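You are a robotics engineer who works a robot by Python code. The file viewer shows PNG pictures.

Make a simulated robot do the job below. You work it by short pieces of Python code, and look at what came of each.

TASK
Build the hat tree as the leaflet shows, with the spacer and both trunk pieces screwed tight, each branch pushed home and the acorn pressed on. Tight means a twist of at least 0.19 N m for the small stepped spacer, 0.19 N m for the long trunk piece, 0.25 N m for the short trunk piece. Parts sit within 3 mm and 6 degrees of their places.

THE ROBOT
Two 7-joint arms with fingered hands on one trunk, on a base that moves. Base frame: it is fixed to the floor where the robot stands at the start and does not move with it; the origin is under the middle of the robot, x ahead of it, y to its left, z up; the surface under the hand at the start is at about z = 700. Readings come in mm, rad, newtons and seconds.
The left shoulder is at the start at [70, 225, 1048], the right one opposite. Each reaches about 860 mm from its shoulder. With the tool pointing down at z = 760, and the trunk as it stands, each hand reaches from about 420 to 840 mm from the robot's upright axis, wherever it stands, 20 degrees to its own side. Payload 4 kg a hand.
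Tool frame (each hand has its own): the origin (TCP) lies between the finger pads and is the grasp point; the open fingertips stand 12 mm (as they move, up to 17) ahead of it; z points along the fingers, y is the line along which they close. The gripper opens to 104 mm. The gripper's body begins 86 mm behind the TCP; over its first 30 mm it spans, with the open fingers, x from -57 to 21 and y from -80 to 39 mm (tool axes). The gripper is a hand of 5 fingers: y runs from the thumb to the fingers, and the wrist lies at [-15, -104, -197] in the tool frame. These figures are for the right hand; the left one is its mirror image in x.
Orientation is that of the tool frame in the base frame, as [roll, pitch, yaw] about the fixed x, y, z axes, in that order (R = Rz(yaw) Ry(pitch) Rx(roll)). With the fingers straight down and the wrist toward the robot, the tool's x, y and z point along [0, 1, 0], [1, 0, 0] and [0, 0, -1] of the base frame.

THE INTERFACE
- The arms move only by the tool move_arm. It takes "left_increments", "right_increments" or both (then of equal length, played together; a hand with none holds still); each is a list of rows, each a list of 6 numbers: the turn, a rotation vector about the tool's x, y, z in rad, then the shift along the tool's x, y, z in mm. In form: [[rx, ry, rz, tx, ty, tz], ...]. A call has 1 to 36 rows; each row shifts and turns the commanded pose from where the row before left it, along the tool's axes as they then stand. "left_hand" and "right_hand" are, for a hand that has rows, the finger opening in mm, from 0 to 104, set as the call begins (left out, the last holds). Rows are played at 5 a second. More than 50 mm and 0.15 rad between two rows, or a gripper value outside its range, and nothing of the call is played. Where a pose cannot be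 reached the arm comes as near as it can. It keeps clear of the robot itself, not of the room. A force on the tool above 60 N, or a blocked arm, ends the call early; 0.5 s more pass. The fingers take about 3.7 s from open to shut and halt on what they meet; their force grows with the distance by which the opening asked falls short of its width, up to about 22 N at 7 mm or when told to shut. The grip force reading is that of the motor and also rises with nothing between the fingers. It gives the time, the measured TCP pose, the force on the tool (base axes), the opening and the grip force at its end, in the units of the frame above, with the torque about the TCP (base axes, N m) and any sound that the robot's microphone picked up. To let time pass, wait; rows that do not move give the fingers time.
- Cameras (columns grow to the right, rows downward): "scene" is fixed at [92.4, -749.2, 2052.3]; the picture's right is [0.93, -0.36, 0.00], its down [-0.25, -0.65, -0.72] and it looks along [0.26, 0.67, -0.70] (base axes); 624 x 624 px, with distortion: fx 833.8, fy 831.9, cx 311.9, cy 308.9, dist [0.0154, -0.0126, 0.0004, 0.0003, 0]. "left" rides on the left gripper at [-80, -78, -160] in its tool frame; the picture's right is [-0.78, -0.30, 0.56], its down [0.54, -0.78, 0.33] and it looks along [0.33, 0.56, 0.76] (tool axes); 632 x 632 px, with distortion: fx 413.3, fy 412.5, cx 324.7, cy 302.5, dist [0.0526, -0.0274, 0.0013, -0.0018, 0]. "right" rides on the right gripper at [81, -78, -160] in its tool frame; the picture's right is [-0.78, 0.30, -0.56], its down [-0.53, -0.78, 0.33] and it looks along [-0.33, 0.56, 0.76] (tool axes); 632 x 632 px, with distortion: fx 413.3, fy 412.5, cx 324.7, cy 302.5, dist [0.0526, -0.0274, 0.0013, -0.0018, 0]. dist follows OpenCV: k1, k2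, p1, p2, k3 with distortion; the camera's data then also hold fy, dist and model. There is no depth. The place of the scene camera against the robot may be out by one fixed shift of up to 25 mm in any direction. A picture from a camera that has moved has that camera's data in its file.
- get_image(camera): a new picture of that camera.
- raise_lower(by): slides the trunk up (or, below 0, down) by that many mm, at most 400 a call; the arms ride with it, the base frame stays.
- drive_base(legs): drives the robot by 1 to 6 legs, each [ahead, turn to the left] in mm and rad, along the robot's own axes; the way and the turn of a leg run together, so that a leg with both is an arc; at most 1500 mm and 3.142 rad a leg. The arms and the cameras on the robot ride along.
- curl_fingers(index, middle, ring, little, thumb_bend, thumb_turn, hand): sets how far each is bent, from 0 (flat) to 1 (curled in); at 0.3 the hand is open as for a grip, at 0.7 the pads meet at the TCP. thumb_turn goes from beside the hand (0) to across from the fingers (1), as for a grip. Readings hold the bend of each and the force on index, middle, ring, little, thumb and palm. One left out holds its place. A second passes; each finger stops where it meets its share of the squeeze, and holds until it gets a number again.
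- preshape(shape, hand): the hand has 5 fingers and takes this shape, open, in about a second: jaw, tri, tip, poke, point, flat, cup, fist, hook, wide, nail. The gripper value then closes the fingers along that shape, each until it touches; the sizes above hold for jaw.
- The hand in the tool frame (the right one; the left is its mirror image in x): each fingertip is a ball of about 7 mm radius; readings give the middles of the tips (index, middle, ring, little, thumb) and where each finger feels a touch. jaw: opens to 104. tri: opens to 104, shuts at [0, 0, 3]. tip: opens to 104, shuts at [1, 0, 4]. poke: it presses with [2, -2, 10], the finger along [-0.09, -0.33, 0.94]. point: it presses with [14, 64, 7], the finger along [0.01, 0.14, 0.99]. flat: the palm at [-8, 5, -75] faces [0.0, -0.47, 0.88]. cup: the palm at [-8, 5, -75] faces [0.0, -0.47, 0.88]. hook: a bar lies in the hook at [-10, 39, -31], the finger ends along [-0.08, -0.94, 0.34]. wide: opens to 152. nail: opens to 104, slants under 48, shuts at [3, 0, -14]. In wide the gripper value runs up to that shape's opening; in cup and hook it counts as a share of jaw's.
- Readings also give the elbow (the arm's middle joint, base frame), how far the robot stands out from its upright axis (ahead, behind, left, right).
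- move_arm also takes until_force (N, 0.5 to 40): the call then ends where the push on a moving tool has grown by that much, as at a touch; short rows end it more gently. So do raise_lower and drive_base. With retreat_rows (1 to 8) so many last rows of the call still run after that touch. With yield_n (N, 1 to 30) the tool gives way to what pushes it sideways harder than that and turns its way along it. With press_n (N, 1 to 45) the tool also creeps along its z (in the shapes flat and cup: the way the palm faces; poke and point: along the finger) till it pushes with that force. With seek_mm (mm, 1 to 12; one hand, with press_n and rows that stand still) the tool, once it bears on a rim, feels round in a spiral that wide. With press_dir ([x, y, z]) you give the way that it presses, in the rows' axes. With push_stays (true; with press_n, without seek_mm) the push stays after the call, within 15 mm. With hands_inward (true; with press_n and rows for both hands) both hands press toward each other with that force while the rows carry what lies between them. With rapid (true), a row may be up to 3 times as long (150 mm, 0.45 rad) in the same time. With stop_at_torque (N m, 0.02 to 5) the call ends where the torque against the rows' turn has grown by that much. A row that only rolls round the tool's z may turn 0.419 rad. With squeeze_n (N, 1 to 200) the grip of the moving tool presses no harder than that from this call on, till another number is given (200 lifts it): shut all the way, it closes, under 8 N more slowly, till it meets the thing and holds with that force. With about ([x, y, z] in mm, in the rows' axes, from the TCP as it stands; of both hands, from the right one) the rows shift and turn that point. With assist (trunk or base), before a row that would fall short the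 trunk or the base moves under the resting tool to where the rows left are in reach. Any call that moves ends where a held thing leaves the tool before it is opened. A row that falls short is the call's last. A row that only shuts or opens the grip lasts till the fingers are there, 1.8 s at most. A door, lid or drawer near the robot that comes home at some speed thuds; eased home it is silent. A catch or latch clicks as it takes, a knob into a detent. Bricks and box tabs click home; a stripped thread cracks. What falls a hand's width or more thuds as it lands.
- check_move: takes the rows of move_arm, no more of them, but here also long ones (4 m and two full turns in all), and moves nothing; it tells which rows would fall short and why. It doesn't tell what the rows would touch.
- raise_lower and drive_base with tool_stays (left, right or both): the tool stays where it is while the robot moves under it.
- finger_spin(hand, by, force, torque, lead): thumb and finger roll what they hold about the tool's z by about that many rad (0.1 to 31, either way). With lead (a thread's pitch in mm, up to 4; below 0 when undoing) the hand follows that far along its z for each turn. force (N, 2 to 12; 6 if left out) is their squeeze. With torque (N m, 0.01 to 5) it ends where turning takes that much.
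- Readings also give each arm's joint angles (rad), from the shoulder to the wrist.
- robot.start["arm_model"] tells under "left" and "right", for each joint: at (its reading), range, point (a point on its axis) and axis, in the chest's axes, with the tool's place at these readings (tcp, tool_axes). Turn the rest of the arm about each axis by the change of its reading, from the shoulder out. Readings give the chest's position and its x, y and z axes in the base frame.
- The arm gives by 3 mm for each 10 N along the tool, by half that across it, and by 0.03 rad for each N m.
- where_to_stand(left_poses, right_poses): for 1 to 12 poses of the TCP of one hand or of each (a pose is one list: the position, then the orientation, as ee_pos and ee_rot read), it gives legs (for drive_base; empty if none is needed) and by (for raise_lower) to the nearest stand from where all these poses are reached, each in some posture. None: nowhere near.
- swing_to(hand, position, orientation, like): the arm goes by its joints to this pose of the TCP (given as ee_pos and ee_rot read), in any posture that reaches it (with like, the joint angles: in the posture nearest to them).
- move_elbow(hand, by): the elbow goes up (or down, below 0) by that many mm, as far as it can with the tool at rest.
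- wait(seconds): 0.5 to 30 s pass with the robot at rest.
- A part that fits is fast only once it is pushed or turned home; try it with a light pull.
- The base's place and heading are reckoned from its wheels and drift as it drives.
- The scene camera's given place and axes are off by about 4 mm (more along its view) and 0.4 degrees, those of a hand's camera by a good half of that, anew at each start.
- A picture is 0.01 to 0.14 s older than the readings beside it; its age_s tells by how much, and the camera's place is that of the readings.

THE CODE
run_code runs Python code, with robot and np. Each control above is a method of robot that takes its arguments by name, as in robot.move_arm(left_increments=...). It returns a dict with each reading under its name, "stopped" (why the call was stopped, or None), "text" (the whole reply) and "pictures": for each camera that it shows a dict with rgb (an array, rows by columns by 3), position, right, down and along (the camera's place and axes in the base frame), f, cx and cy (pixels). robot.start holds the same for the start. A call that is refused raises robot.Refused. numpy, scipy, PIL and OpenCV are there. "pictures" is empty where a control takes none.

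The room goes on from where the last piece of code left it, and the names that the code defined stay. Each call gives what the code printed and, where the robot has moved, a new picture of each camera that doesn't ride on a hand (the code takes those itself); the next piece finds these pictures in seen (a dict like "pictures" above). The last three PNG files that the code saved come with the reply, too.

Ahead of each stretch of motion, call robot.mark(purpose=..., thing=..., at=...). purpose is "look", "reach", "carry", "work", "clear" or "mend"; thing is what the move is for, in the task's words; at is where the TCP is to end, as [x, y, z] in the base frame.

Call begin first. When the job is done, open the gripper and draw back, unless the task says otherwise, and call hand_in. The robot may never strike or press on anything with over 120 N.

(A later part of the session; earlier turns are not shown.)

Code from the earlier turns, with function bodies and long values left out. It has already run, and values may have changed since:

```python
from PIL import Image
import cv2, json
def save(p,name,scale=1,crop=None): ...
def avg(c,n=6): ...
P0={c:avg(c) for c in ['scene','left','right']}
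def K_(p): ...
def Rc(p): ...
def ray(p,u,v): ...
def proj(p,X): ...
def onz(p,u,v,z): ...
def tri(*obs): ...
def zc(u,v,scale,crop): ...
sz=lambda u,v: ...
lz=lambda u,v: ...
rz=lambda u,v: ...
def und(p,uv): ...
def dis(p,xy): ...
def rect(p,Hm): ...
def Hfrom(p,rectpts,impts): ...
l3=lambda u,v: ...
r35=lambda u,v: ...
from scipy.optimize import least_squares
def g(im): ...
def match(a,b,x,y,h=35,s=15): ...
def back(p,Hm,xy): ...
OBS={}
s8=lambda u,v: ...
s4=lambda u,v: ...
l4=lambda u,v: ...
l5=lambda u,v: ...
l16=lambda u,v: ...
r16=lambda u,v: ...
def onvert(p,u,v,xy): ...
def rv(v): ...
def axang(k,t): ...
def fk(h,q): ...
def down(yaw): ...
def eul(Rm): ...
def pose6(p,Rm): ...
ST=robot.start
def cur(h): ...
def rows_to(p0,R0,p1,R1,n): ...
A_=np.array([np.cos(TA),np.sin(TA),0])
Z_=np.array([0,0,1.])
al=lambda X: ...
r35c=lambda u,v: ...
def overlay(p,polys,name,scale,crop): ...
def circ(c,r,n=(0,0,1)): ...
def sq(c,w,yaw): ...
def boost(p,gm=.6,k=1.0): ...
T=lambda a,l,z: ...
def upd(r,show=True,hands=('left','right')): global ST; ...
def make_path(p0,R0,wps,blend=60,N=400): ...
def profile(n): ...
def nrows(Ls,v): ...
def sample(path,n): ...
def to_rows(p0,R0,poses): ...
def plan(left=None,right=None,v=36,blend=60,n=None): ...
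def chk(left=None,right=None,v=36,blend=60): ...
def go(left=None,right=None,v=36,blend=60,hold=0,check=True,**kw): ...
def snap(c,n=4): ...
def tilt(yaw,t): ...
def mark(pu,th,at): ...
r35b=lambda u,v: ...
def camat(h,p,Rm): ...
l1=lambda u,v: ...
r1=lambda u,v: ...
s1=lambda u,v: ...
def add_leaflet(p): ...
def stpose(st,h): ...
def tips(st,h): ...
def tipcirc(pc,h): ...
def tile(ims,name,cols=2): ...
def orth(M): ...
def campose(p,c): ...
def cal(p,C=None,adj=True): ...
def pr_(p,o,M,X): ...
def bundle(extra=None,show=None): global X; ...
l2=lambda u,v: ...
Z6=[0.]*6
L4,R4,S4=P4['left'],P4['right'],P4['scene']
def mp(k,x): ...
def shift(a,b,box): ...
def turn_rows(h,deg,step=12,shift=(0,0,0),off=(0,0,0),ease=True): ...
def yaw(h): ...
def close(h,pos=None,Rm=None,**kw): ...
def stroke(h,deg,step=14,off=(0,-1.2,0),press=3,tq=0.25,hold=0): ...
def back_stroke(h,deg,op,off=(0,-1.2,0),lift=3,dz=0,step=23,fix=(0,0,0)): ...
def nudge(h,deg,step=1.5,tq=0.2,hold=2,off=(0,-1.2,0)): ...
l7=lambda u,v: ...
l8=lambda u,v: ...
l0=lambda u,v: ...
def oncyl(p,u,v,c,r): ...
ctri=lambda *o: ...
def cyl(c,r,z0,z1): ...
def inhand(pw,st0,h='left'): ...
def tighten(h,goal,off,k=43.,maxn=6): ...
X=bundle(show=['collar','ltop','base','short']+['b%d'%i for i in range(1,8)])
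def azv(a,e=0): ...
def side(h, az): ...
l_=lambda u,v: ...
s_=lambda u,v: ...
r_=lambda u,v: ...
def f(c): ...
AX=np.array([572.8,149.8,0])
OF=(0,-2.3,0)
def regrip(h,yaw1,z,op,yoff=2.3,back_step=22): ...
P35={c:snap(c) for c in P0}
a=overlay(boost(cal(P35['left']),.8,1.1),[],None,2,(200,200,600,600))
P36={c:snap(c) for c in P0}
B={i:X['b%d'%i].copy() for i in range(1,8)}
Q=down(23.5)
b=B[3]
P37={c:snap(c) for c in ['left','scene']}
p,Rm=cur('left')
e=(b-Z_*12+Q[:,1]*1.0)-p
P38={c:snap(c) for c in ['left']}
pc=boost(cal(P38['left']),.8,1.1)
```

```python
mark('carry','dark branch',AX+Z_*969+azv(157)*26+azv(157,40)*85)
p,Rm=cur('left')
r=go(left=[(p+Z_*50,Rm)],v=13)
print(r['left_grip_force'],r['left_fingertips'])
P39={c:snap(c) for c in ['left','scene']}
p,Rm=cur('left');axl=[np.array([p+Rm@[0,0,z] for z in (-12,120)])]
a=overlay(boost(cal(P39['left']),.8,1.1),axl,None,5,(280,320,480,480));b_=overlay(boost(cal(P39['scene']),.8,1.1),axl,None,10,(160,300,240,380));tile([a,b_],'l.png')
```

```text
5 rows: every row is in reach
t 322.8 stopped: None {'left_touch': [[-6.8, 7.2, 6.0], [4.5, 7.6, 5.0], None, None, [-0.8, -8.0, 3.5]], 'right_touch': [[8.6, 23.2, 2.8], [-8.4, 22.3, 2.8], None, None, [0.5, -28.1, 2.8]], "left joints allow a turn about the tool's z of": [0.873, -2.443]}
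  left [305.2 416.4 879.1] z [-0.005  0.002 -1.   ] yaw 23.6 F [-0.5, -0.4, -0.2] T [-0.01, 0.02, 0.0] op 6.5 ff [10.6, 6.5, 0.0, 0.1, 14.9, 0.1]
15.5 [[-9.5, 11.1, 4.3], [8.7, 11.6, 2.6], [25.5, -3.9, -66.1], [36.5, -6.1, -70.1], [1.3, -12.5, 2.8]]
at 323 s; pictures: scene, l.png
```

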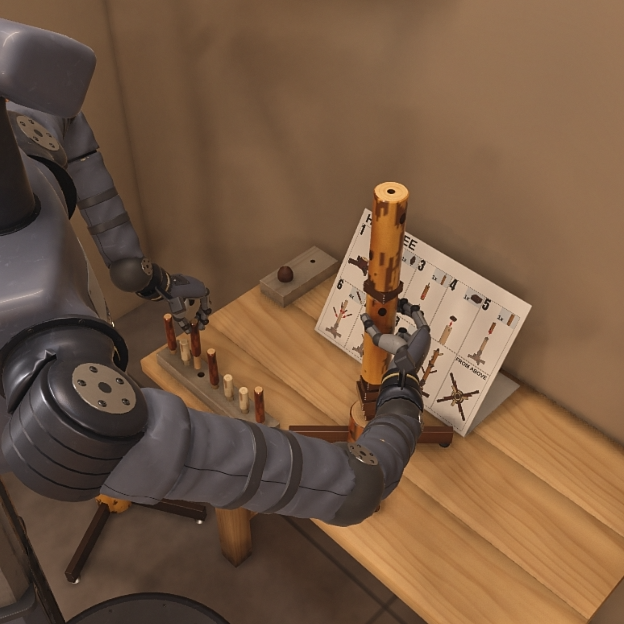

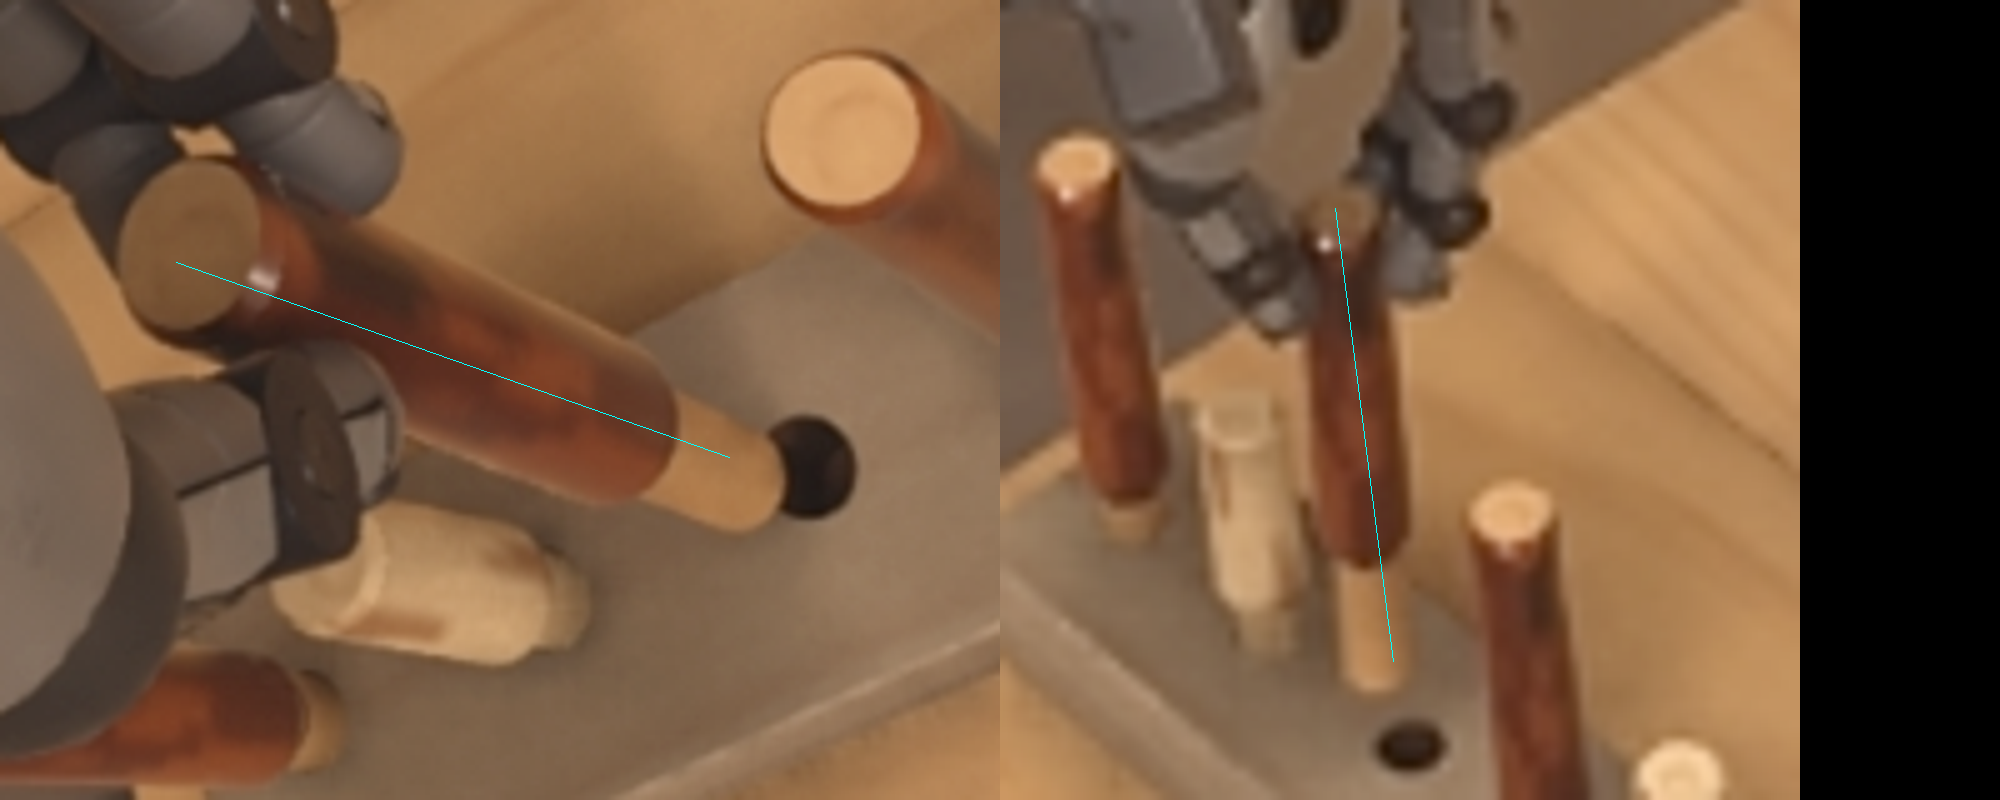

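```python
l_=lambda u,v:(P39['left'],)+zc(u,v,5,(280,320)); s_=lambda u,v:(P39['scene'],)+zc(u,v,10,(160,300))
p,Rm=cur('left')
tp,sh_,tt=ctri(l_(190,243),s_(338,210)),ctri(l_(615,425),s_(361,535)),ctri(l_(737,478),s_(374,667))
for q in (tp,sh_,tt): print(q,Rm.T@(q[0]-p))
print('rack hole',ctri(l_(806,467),s_(411,746)),np.linalg.norm(tp[0]-tt[0]))
def brm(top,tip,ten=37,rb=9.8,rt=7.5):
    d=(tip-top)/np.linalg.norm(tip-top);return [circ(top,7.6,d),circ(top+d*2.5,rb,d),circ(tip-d*(ten+2),rb,d),circ(tip-d*2,rt,d)]
m=brm(tp[0],tt[0])
a=overlay(boost(cal(P39['left']),.8,1.1),m,None,5,(280,320,480,480));b_=overlay(boost(cal(P39['scene']),.8,1.1),m,None,10,(160,300,240,380));tile([a,b_],'l.png')
def holem(az,z,e=40,r=7.6,ax=None):
    ax=AX if ax is None else ax;c=ax+Z_*z+azv(az)*26;u=azv(az,e);P_=circ(c,r,u);o=(P_-ax)[:,:2];a=u[:2]@u[:2];b=o@u[:2];t=(-b+np.sqrt(b*b-a*((o*o).sum(1)-26**2)))/a
    return P_+t[:,None]*u
a=overlay(boost(cal(P36['right']),.6,1.2),[holem(243.5,1089,e,ax=AX+[-1.5,0.2,0]) for e in (40,)],None,8,(240,330,340,430))
b_=overlay(boost(cal(P36['left']),.7,1.1),[holem(157,969),holem(169,1193),holem(49,1232)]+cyl(AX,26,1132,1306),None,2.6,(260,280,570,560));tile([a,b_],'r.png')
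overlay(boost(cal(P39['scene']),.7,1.1),[holem(246,1088),holem(289,1272)]+cyl(AX,26,1132,1306),'s.png',6,(340,170,440,340))
r=robot.get_image(camera='scene');r=robot.check_move(left_increments=[Z6])
```

```text
(array([305.2, 411.5, 895.7]), [0.4, 0.4]) [ -4.425  -2.018 -16.611]
(array([302.3, 415.1, 800.4]), [1.0, 1.0]) [-0.347 -2.895 78.71 ]
(array([301. , 415.2, 760.7]), [0.7, 0.7]) [  0.105  -3.904 118.416]
rack hole (array([305.9, 414.5, 734.8]), [0.3, 0.3]) 135.11598721098846
at 323 s; pictures: scene, l.png, r.png, s.png
```

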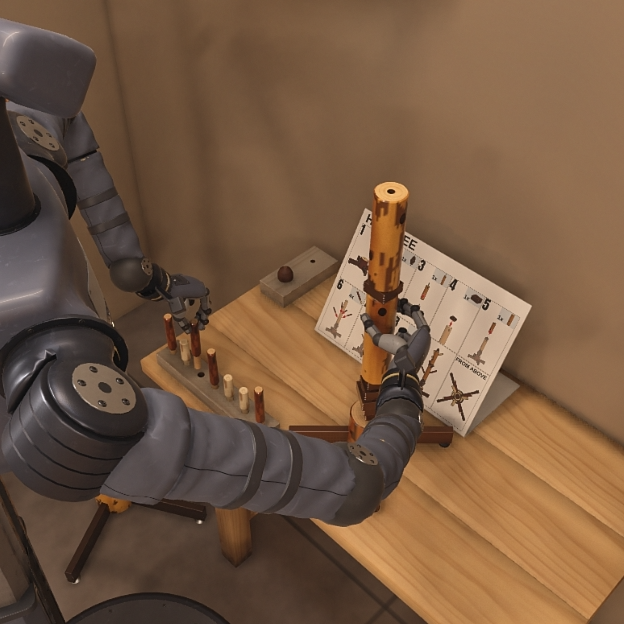

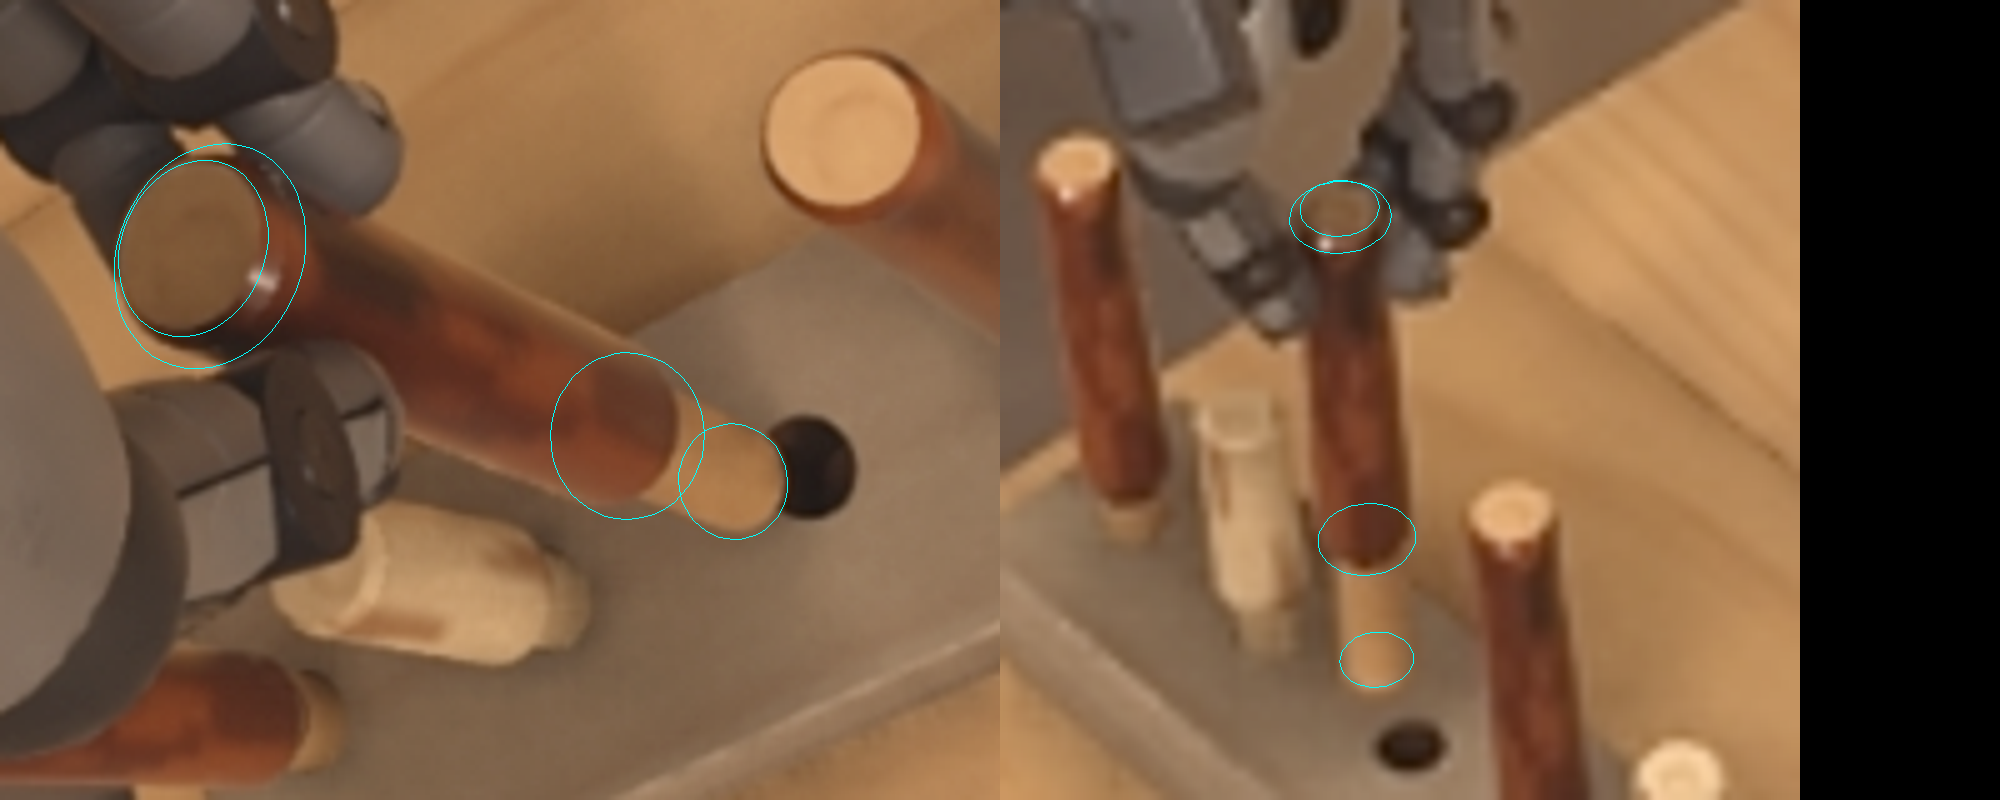

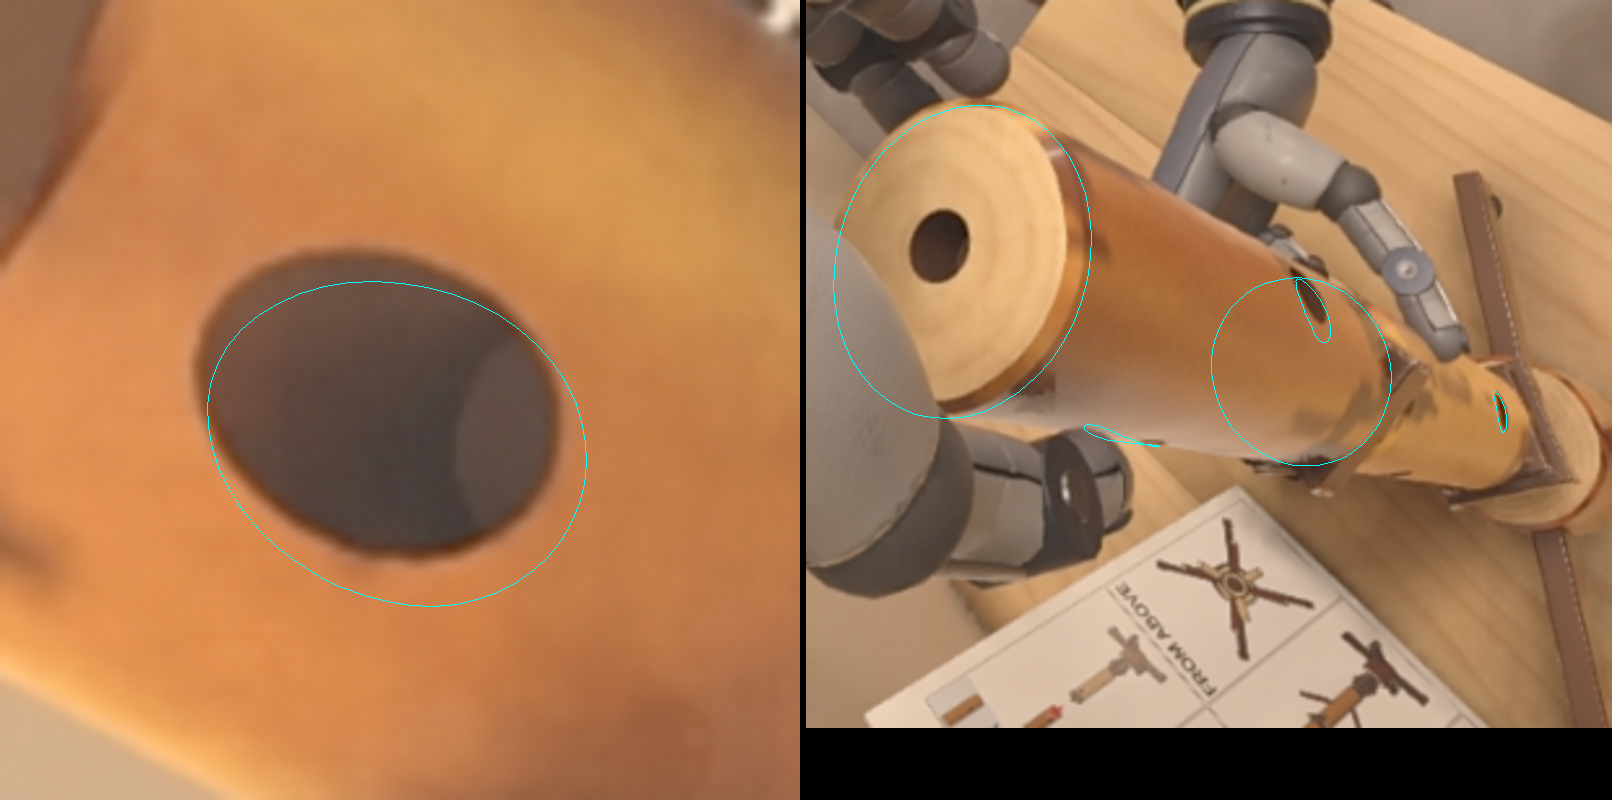

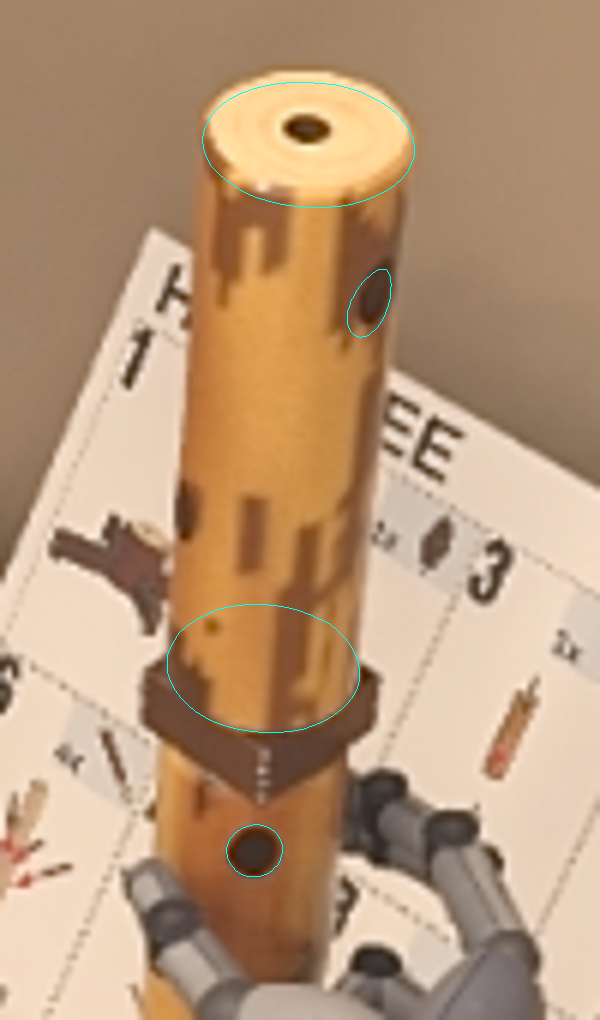

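```python
pr=cal(P36['right'])
mo=np.array([zc(*uv,8,(240,330)) for uv in [(195,360),(230,282),(300,252),(360,248),(450,270),(520,325),(558,400),(552,480),(500,535),(410,562),(330,545),(250,495),(205,420)]])
bo=np.array([zc(*uv,8,(240,330)) for uv in [(508,343),(470,375),(456,430),(462,490),(482,528)]])
def dpoly(pts,poly):
    a=poly[:-1];d=poly[1:]-a;t=np.clip(((pts[:,None]-a)*d).sum(-1)/(d*d).sum(-1),0,1);v=pts[:,None]-(a+t[...,None]*d);n=np.linalg.norm(v,axis=-1);j=n.argmin(1);i=np.arange(len(pts))
    return n[i,j]*np.sign(d[j,0]*v[i,j,1]-d[j,1]*v[i,j,0])
axr=AX+[-1.0,0.2,0]
def f(x):
    c=axr+Z_*x[1]+azv(x[0])*26;u=azv(x[0],x[2]);u2=azv(x[0]+x[5],x[2])
    return np.r_[dpoly(mo,proj(pr,holem(*x[:4],ax=axr))),dpoly(bo,proj(pr,circ(c-u2*x[4],x[3],u)))]
s=least_squares(f,[246,1089,40,7.2,28,0],diff_step=None,x_scale='jac');print(s.x,s.fun.round(1))
for e in (35,38,40,42,45):
    s=least_squares(lambda x:f(np.r_[x[:2],e,x[2:]]),[246,1089,7.2,28,0],x_scale='jac');print(e,s.x,s.cost)
# slope from the leaflet's side view
pc=cal(L4);ks=[k for k in OBS if k.startswith('lf') and '_' in k];xy=[tuple(map(int,k[2:].split('_'))) for k in ks];Xc=(np.array([X[k] for k in ks])-pc['position'])@Rc(pc).T
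Hm=cv2.findHomography(np.array(xy,float),Xc[:,:2]/Xc[:,2:])[0];im=Image.fromarray(rect(boost(L4,.8,1.1),Hm)).crop((710,470,1170,830));im.resize((1610,1260),Image.BICUBIC).save('l.png')
```

```text
[ 244.97  1090.938   42.406    7.173   28.667    1.128] [-0.3  0.4  0.1  0.   0.1 -0.3 -0.1  0.3 -0.2  0.   0.1  0.4 -0.3 -0.5
  0.6  0.  -0.1 -0.1]
35 [ 244.91  1090.903    7.594   47.646    5.361] 4.128772701375062
38 [ 244.949 1090.916    7.435   37.901    3.787] 2.0223608173481256
40 [ 244.956 1090.928    7.32    33.176    2.642] 1.1105014290585051
42 [ 244.967 1090.936    7.199   29.355    1.395] 0.6833678396840002
45 [ 244.991 1090.95     7.002   24.821   -0.695] 1.280938887961209
at 323 s; pictures: l.png
```

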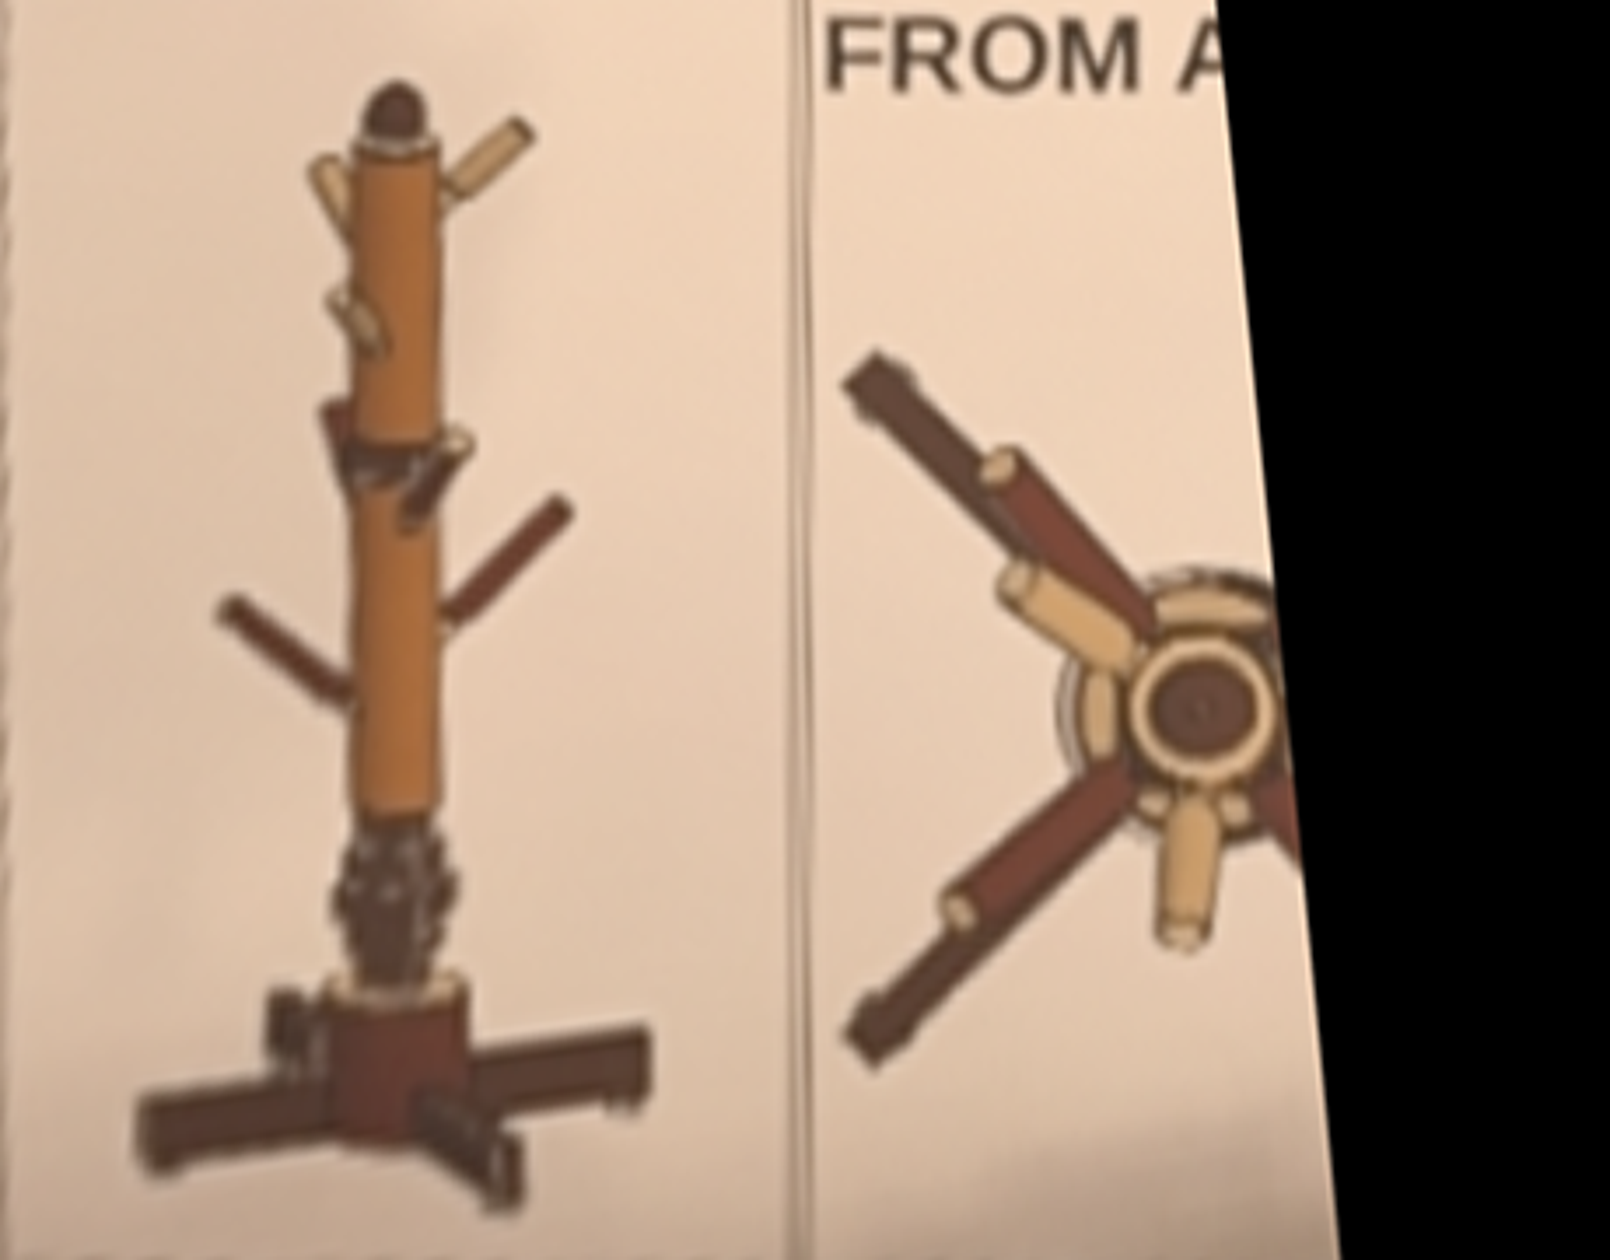

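View /workdir/runs/start0/l.png

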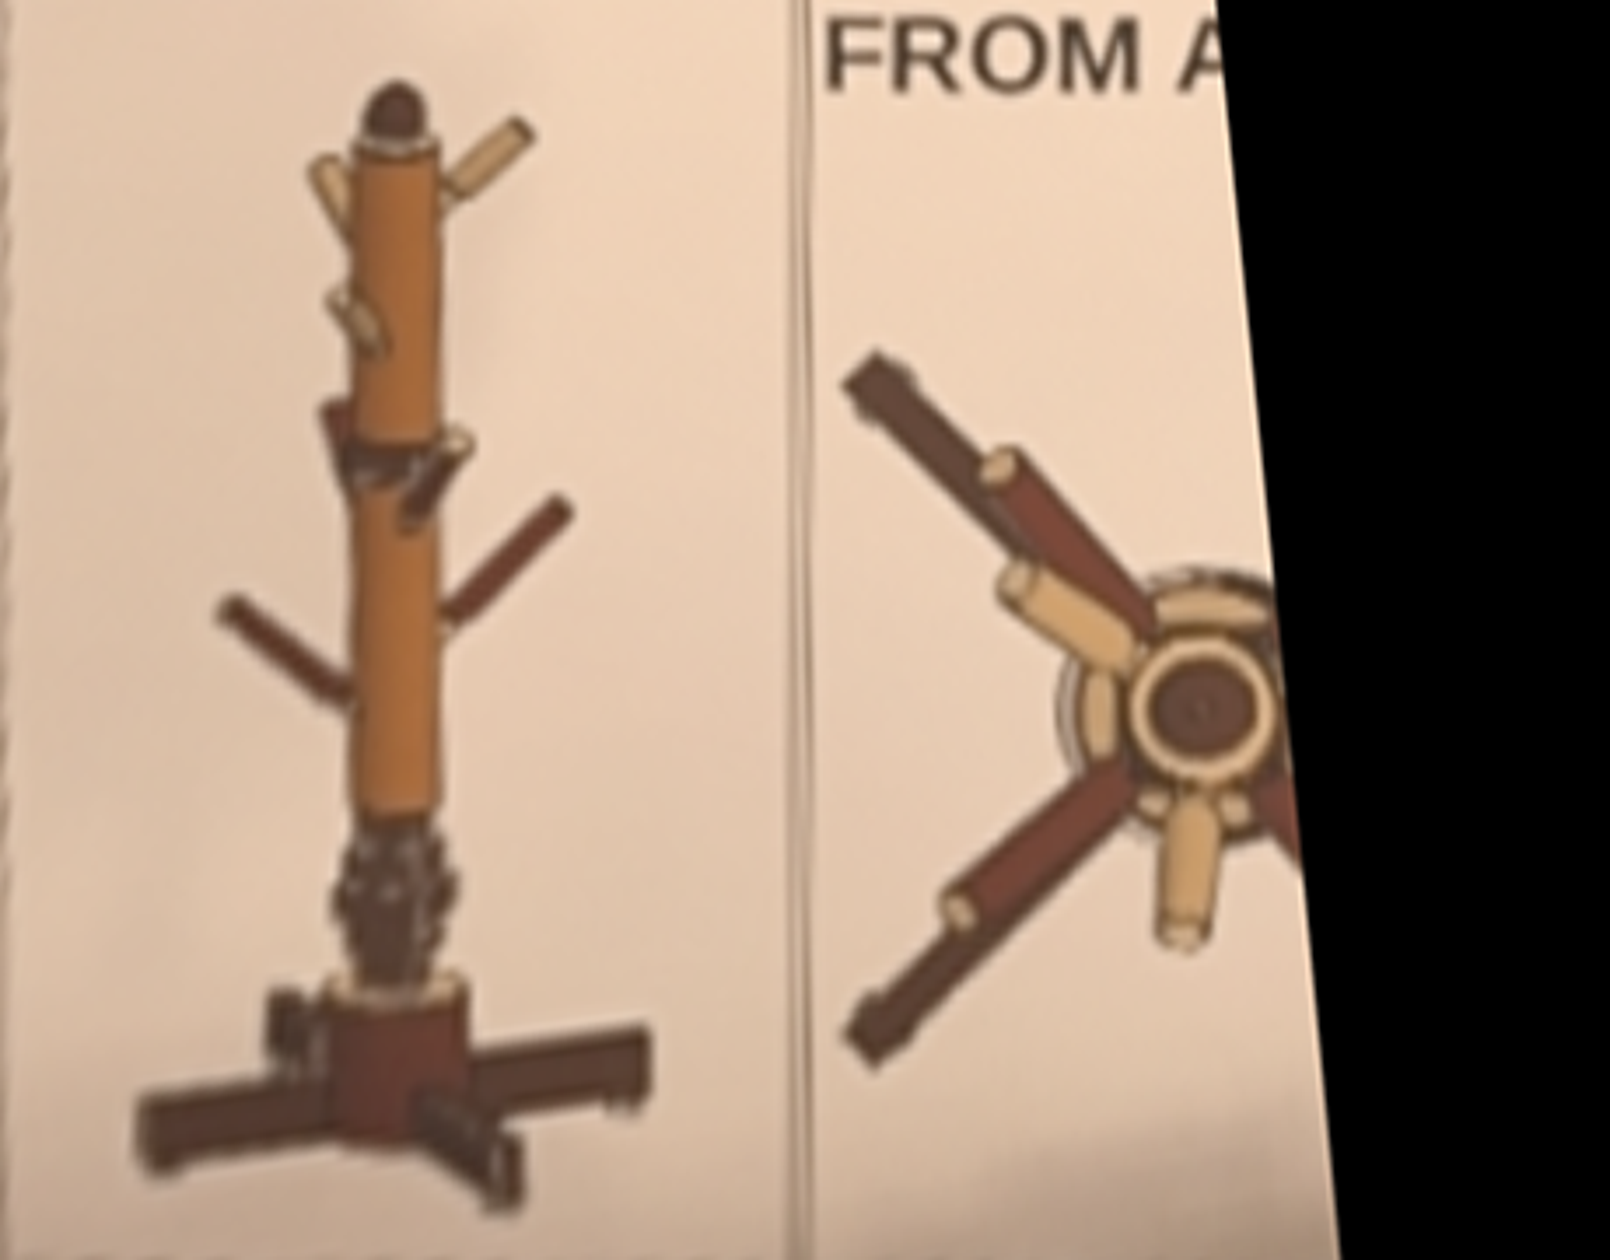

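```python
def handsph(h,op=20):
    o=op/2+8
    s=np.array([[9,o,4,7.5],[-9,o,4,7.5],[0,-o,3,8],[9,o*.8+16,-12,8],[-9,o*.8+18,-12,8],[9,o*.4+30,-36,9],[-9,o*.4+36,-38,9],[10,28,-72,12],[-10,30,-78,12],[-28,26,-80,12],[-45,20,-78,12],[9,33,-55,10],[-26,10,-38,10],[-41,8,-45,10],[-25,-7,-55,8],[0,-o*.7-16,-20,11],[3,-o*.4-24,-50,14],[5,-30,-80,21],[-10,0,-98,30],[-35,-5,-98,24],[-15,-35,-118,33],[-15,-68,-150,43],[-15,-104,-197,47],[87,-88,-173,26],[48,-82,-165,15]],float)
    if h=='left': s[:,0]*=-1
    return s
def wsph(h,p,Rm,op=20): s=handsph(h,op);return np.c_[p+s[:,:3]@Rm.T,s[:,3]]
def seg(a,b,r,st=6): n=max(2,int(np.linalg.norm(b-a)/st));return np.c_[np.linspace(a,b,n),np.full(n,r)]
EL=40.5
HO={'H1':[158.5,970,135],'H2':[-20,1008,135],'H3':[69,1050,135],'H4':[245.5,1090,135],'S1':[175,1194,95],'S2':[52,1235,95],'S3':[292,1274,95]}
def mouth(k): return AX+Z_*HO[k][1]+azv(HO[k][0])*26
def udir(k): return azv(HO[k][0],EL)
DONE=[]
def env(skip=()):
    E={'trunk':seg(AX+Z_*903,AX+Z_*1295,26),'rim':np.c_[circ(AX+Z_*1304,21),np.full(49,5)],'collar':np.c_[circ(AX+Z_*1120,22),np.full(49,10)],'spacer':seg(AX+Z_*740,AX+Z_*870,42)}
    for k in DONE: E[k]=seg(mouth(k),mouth(k)+udir(k)*(HO[k][2]-37),9.5)
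    E['leaflet']=np.array([np.r_[T(725+153*t,l,702+263*t),6] for t in np.linspace(0,1,20) for l in np.linspace(-222,203,28)])
    return {k:v for k,v in E.items() if k not in skip}
def dmin(a,b): return (np.linalg.norm(a[:,None,:3]-b[None,:,:3],axis=-1)-a[:,None,3]-b[None,:,3]).min()
def clear(h,wps,blend=60,op=20,held=None,skip=(),start=None,other=None):
    o='left' if h=='right' else 'right';E=env(skip);E['other']=wsph(o,*(other or cur(o)),45)
    if other is None: E['oarm']=seg(E['other'][22,:3],np.array(ST[o+'_elbow']),45,15)
    res={}
    for p,Rm in sample(make_path(*(start or cur(h)),wps,blend),80):
        s=wsph(h,p,Rm,op)
        for k,v in E.items():
            res[k]=min(res.get(k,1e9),dmin(s,v))
            if held is not None: res['B-'+k]=min(res.get('B-'+k,1e9),dmin(seg(p+Rm@held[0],p+Rm@(held[1]-[0,0,6]),8),v))
        res['wall']=min(res.get('wall',1e9),940-(s[:,:3]@A_+s[:,3]).max())
    res={k:round(v) for k,v in res.items() if v<70};print('clearance',res);return res
def inhand_branch(pic,top_uv,tip_uv,L_b,ztop=-11.5):
    h=pic['cam'];pc=cal(pic,adj=False);p,Rm=stpose(pic['st'],h)
    o,d=ray(pc,*top_uv);o=Rm.T@(o-p);d=Rm.T@d;top=o+d*(ztop-o[2])/d[2]
    d=Rm.T@ray(pc,*tip_uv)[1];b=(o-top)@d;t=-b+np.sqrt(b*b-((o-top)@(o-top)-L_b**2));return top,o+t*d
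def insR(k,roll):
    z=-udir(k);x=azv(HO[k][0]-90);return np.c_[x,np.cross(z,x),z]@rv([0,0,np.radians(roll)])
def inspose(k,roll,BH,s):
    d=BH[1]-BH[0];d/=np.linalg.norm(d);Rm=insR(k,roll)@rv(np.cross(d,Z_));return mouth(k)+udir(k)*s-Rm@BH[1],Rm
BH=inhand_branch(P39['left'],l_(190,243)[1:],l_(737,478)[1:],135);print(BH)
p,Rm=cur('left');k='H1';roll=-15
print(inspose(k,roll,BH,22))
w=[(p+Z_*115,Rm),inspose(k,roll,BH,65),inspose(k,roll,BH,22)]
clear('left',w+[inspose(k,roll,BH,-32)],blend=40);clear('left',w,held=BH,blend=40);chk(left=w+[inspose(k,roll,BH,-32)],blend=40)
tipz=[(p_+R_@BH[1]) for p_,R_ in sample(make_path(p,Rm,w,40),60)]
print({i:round(min(dmin(seg(B[i]-Z_*100,B[i]-Z_*6,9),np.r_[t,7][None]) for t in tipz)) for i in (1,2,4,5,6,7)})
```

```text
(array([ -1.661,   1.161, -11.5  ]), array([  1.296,  -1.901, 123.433]))
(array([ 445.377,  201.205, 1063.52 ]), array([[ 0.213,  0.662,  0.718],
       [ 0.954,  0.017, -0.299],
       [-0.211,  0.749, -0.628]]))
clearance {'trunk': 47, 'collar': 69, 'other': 45}
clearance {'B-trunk': 13, 'B-other': 58}
18 rows: every row is in reach
{1: 73, 2: 27, 4: 33, 5: 79, 6: 110, 7: 99}
at 323 s; pictures: scene
```

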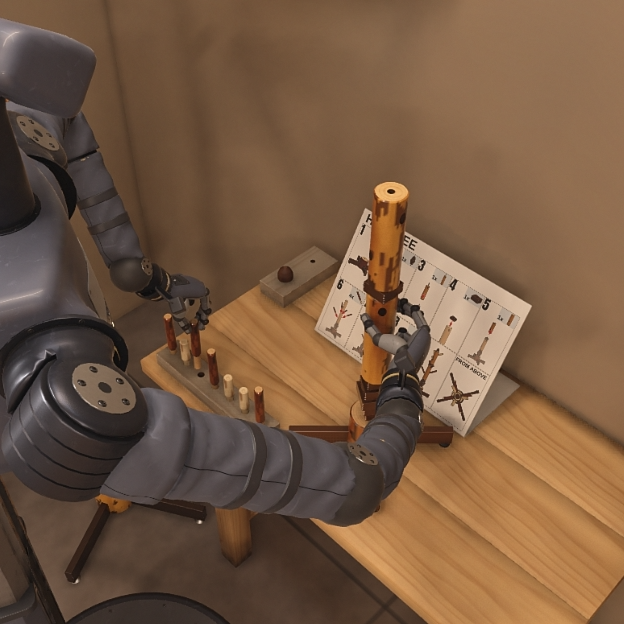

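```python
w[-1]=inspose(k,roll,BH,28)
r=go(left=w,blend=40)
def brm(top,tip,ten=40,rb=9,rt=7):
    d=(tip-top)/np.linalg.norm(tip-top);return [circ(top,7.3,d),circ(tip-d*(ten+1.5),rb,d),circ(tip-d*1.5,rt,d)]
def crop_at(pc,Xw,w,h=None):
    u,v=proj(pc,Xw);h=h or w;n=pc['rgb'].shape[0];u=int(np.clip(u-w/2,0,n-w));v=int(np.clip(v-h/2,0,n-h));return (u,v,u+w,v+h)
VW={}
def look(h,k,BH,other=True,scene=True):
    global PP
    o='left' if h=='right' else 'right';PP={c:snap(c) for c in P0};p,Rm=cur(h);m=brm(p+Rm@BH[0],p+Rm@BH[1])+[holem(*HO[k][:2],EL,7.25)]
    tr=[np.array([AX+Z_*(HO[k][1]+z)+azv(a)*26 for z in (-60,60)]) for a in sil(cal(PP[h]))]
    pc=boost(cal(PP[h]),.75,1.1);cr=crop_at(pc,p+Rm@(BH[0]*.35+BH[1]*.65),230,180);VW['h']=(PP[h],5,cr);overlay(pc,m+tr,'h.png',5,cr)
    ims=[]
    if scene:
        pc=boost(cal(PP['scene']),.75,1.1);cr=crop_at(pc,mouth(k)+udir(k)*55,110,100);VW['s']=(PP['scene'],7,cr);ims.append(overlay(pc,m,None,7,cr))
    if other:
        pc=boost(cal(PP[o]),.75,1.1);cr=crop_at(pc,mouth(k)+udir(k)*45,380,350);VW['o']=(PP[o],2,cr);ims.append(overlay(pc,m,None,2,cr))
    if ims: tile(ims,'o.png',len(ims))
    q=p+Rm@BH[1]-mouth(k);print('tip s=%.1f lateral'%(q@udir(k)),insR(k,0).T[:2]@q,'dir',insR(k,0).T[:2]@(Rm@(BH[1]-BH[0]))/HO[k][2])
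def sil(pc):
    v=(pc['position']-AX)[:2];a=np.degrees(np.arctan2(v[1],v[0]));d=np.degrees(np.arccos(26/np.linalg.norm(v)));return a-d,a+d
def px(w,u,v): pic,s,cr=VW[w];return (pic,)+zc(u,v,s,cr)
look('left',k,BH)
```

```text
16 rows: every row is in reach
t 326.6 stopped: None {'left_touch': [[-6.7, 7.0, 4.8], [5.2, 7.1, 5.9], None, None, [-1.3, -8.2, 3.6]], 'right_touch': [[8.9, 23.2, 2.8], [-7.5, 23.0, 3.5], None, None, [-0.1, -28.1, 2.5]], "left joints allow a turn about the tool's z of": [1.92, -3.142]}
  left [ 442.6  203.7 1069. ] z [ 0.722 -0.295 -0.626] yaw 1.8 F [-0.7, 0.0, 0.3] T [0.01, -0.03, 0.02] op 6.4 ff [14.0, 9.1, 0.1, 0.1, 15.8, 0.0]
tip s=28.2 lateral [1.92  2.308] dir [0.005 0.003]
at 327 s; pictures: scene, h.png, o.png
```

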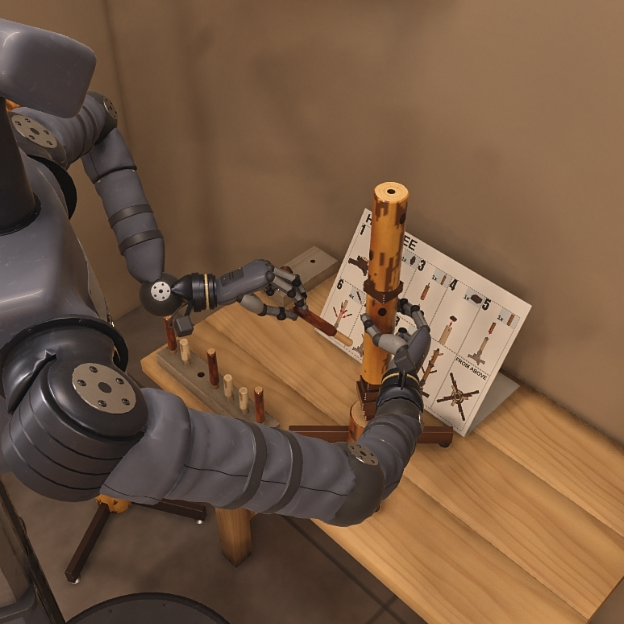

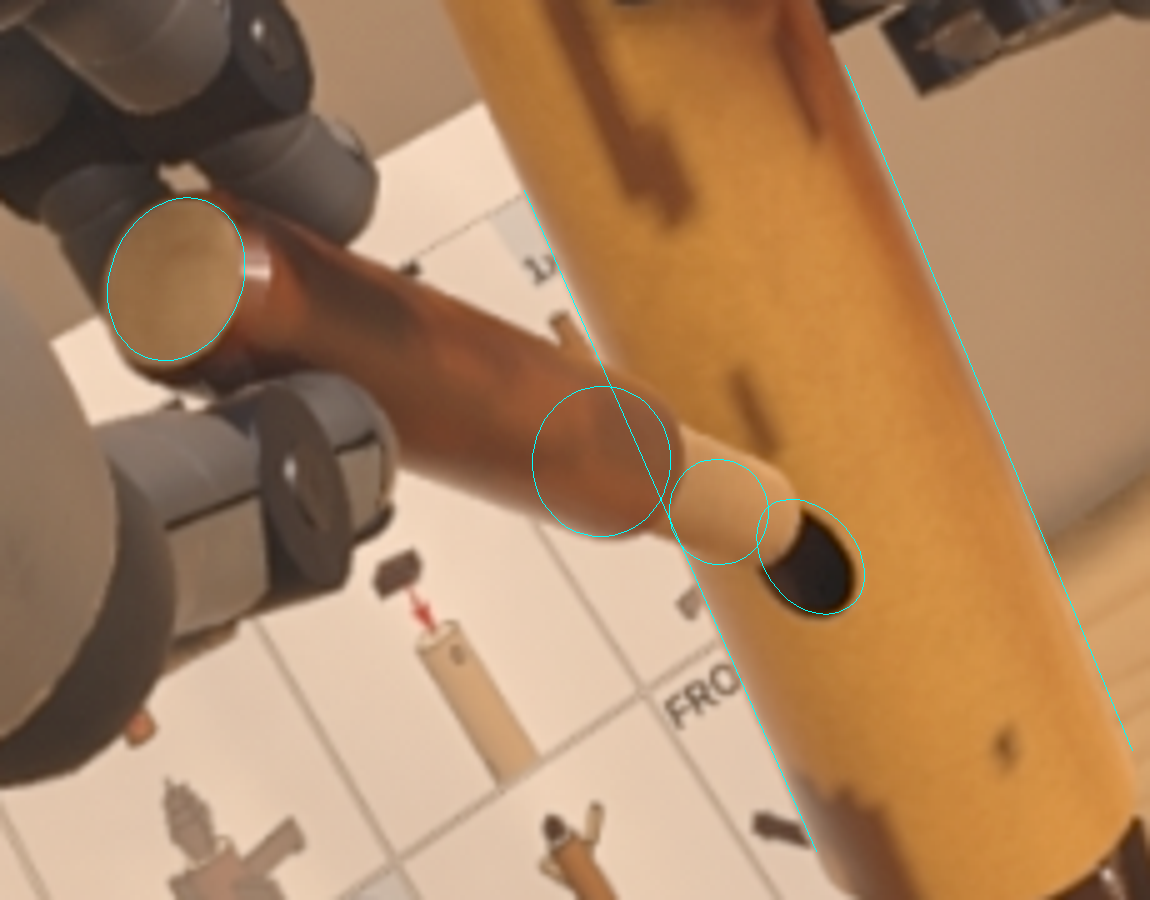

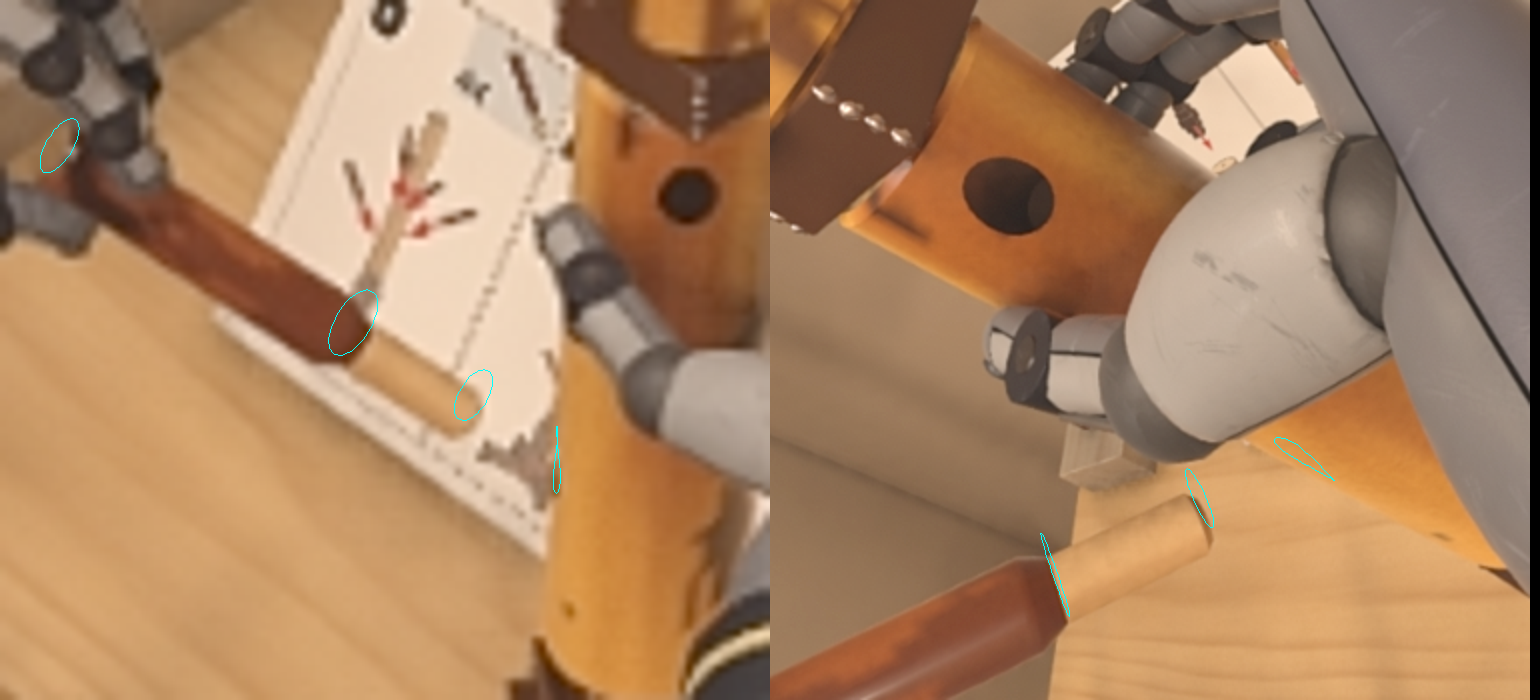

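```python
p,Rm=cur('left')
t3=ctri(px('h',752,511),px('o',431,520),px('s',466,414));print(t3,Rm.T@(t3[0]-p))
BH=inhand_branch(PP['left'],px('h',176,279)[1:],px('h',753,511)[1:],135,-12.5);print(BH)
print(oncyl(*px('h',805,560),AX,26))
HO['H1'][:2]=oncyl(*px('h',805,560),AX,26)
r=go(left=[inspose(k,roll,BH,10)],v=8)
look('left',k,BH)
```

```text
(array([525.4, 164.4, 991.4]), [0.3, 0.7, 0.9]) [ -3.948  -4.515 119.942]
(array([ -2.257,   0.488, -12.5  ]), array([ -3.048,  -3.8  , 122.43 ]))
(157.2, 969.6)
4 rows: every row is in reach
t 327.8 stopped: None {'left_touch': [[-6.9, 7.0, 5.4], [4.6, 7.2, 6.0], None, None, [-0.5, -6.7, 3.3]], 'right_touch': [[9.0, 23.2, 2.4], [-7.6, 22.8, 4.0], None, None, [0.1, -27.7, 3.0]], "left joints allow a turn about the tool's z of": [2.094, -3.316]}
  left [ 455.5  201.5 1053.1] z [ 0.723 -0.291 -0.627] yaw 0.9 F [-0.2, 0.1, -0.3] T [-0.02, -0.01, -0.02] op 6.4 ff [13.9, 8.6, 0.0, 0.0, 15.7, 0.0]
tip s=9.4 lateral [-0.285 -2.157] dir [-0.002 -0.   ]
at 328 s; pictures: scene, h.png, o.png
```

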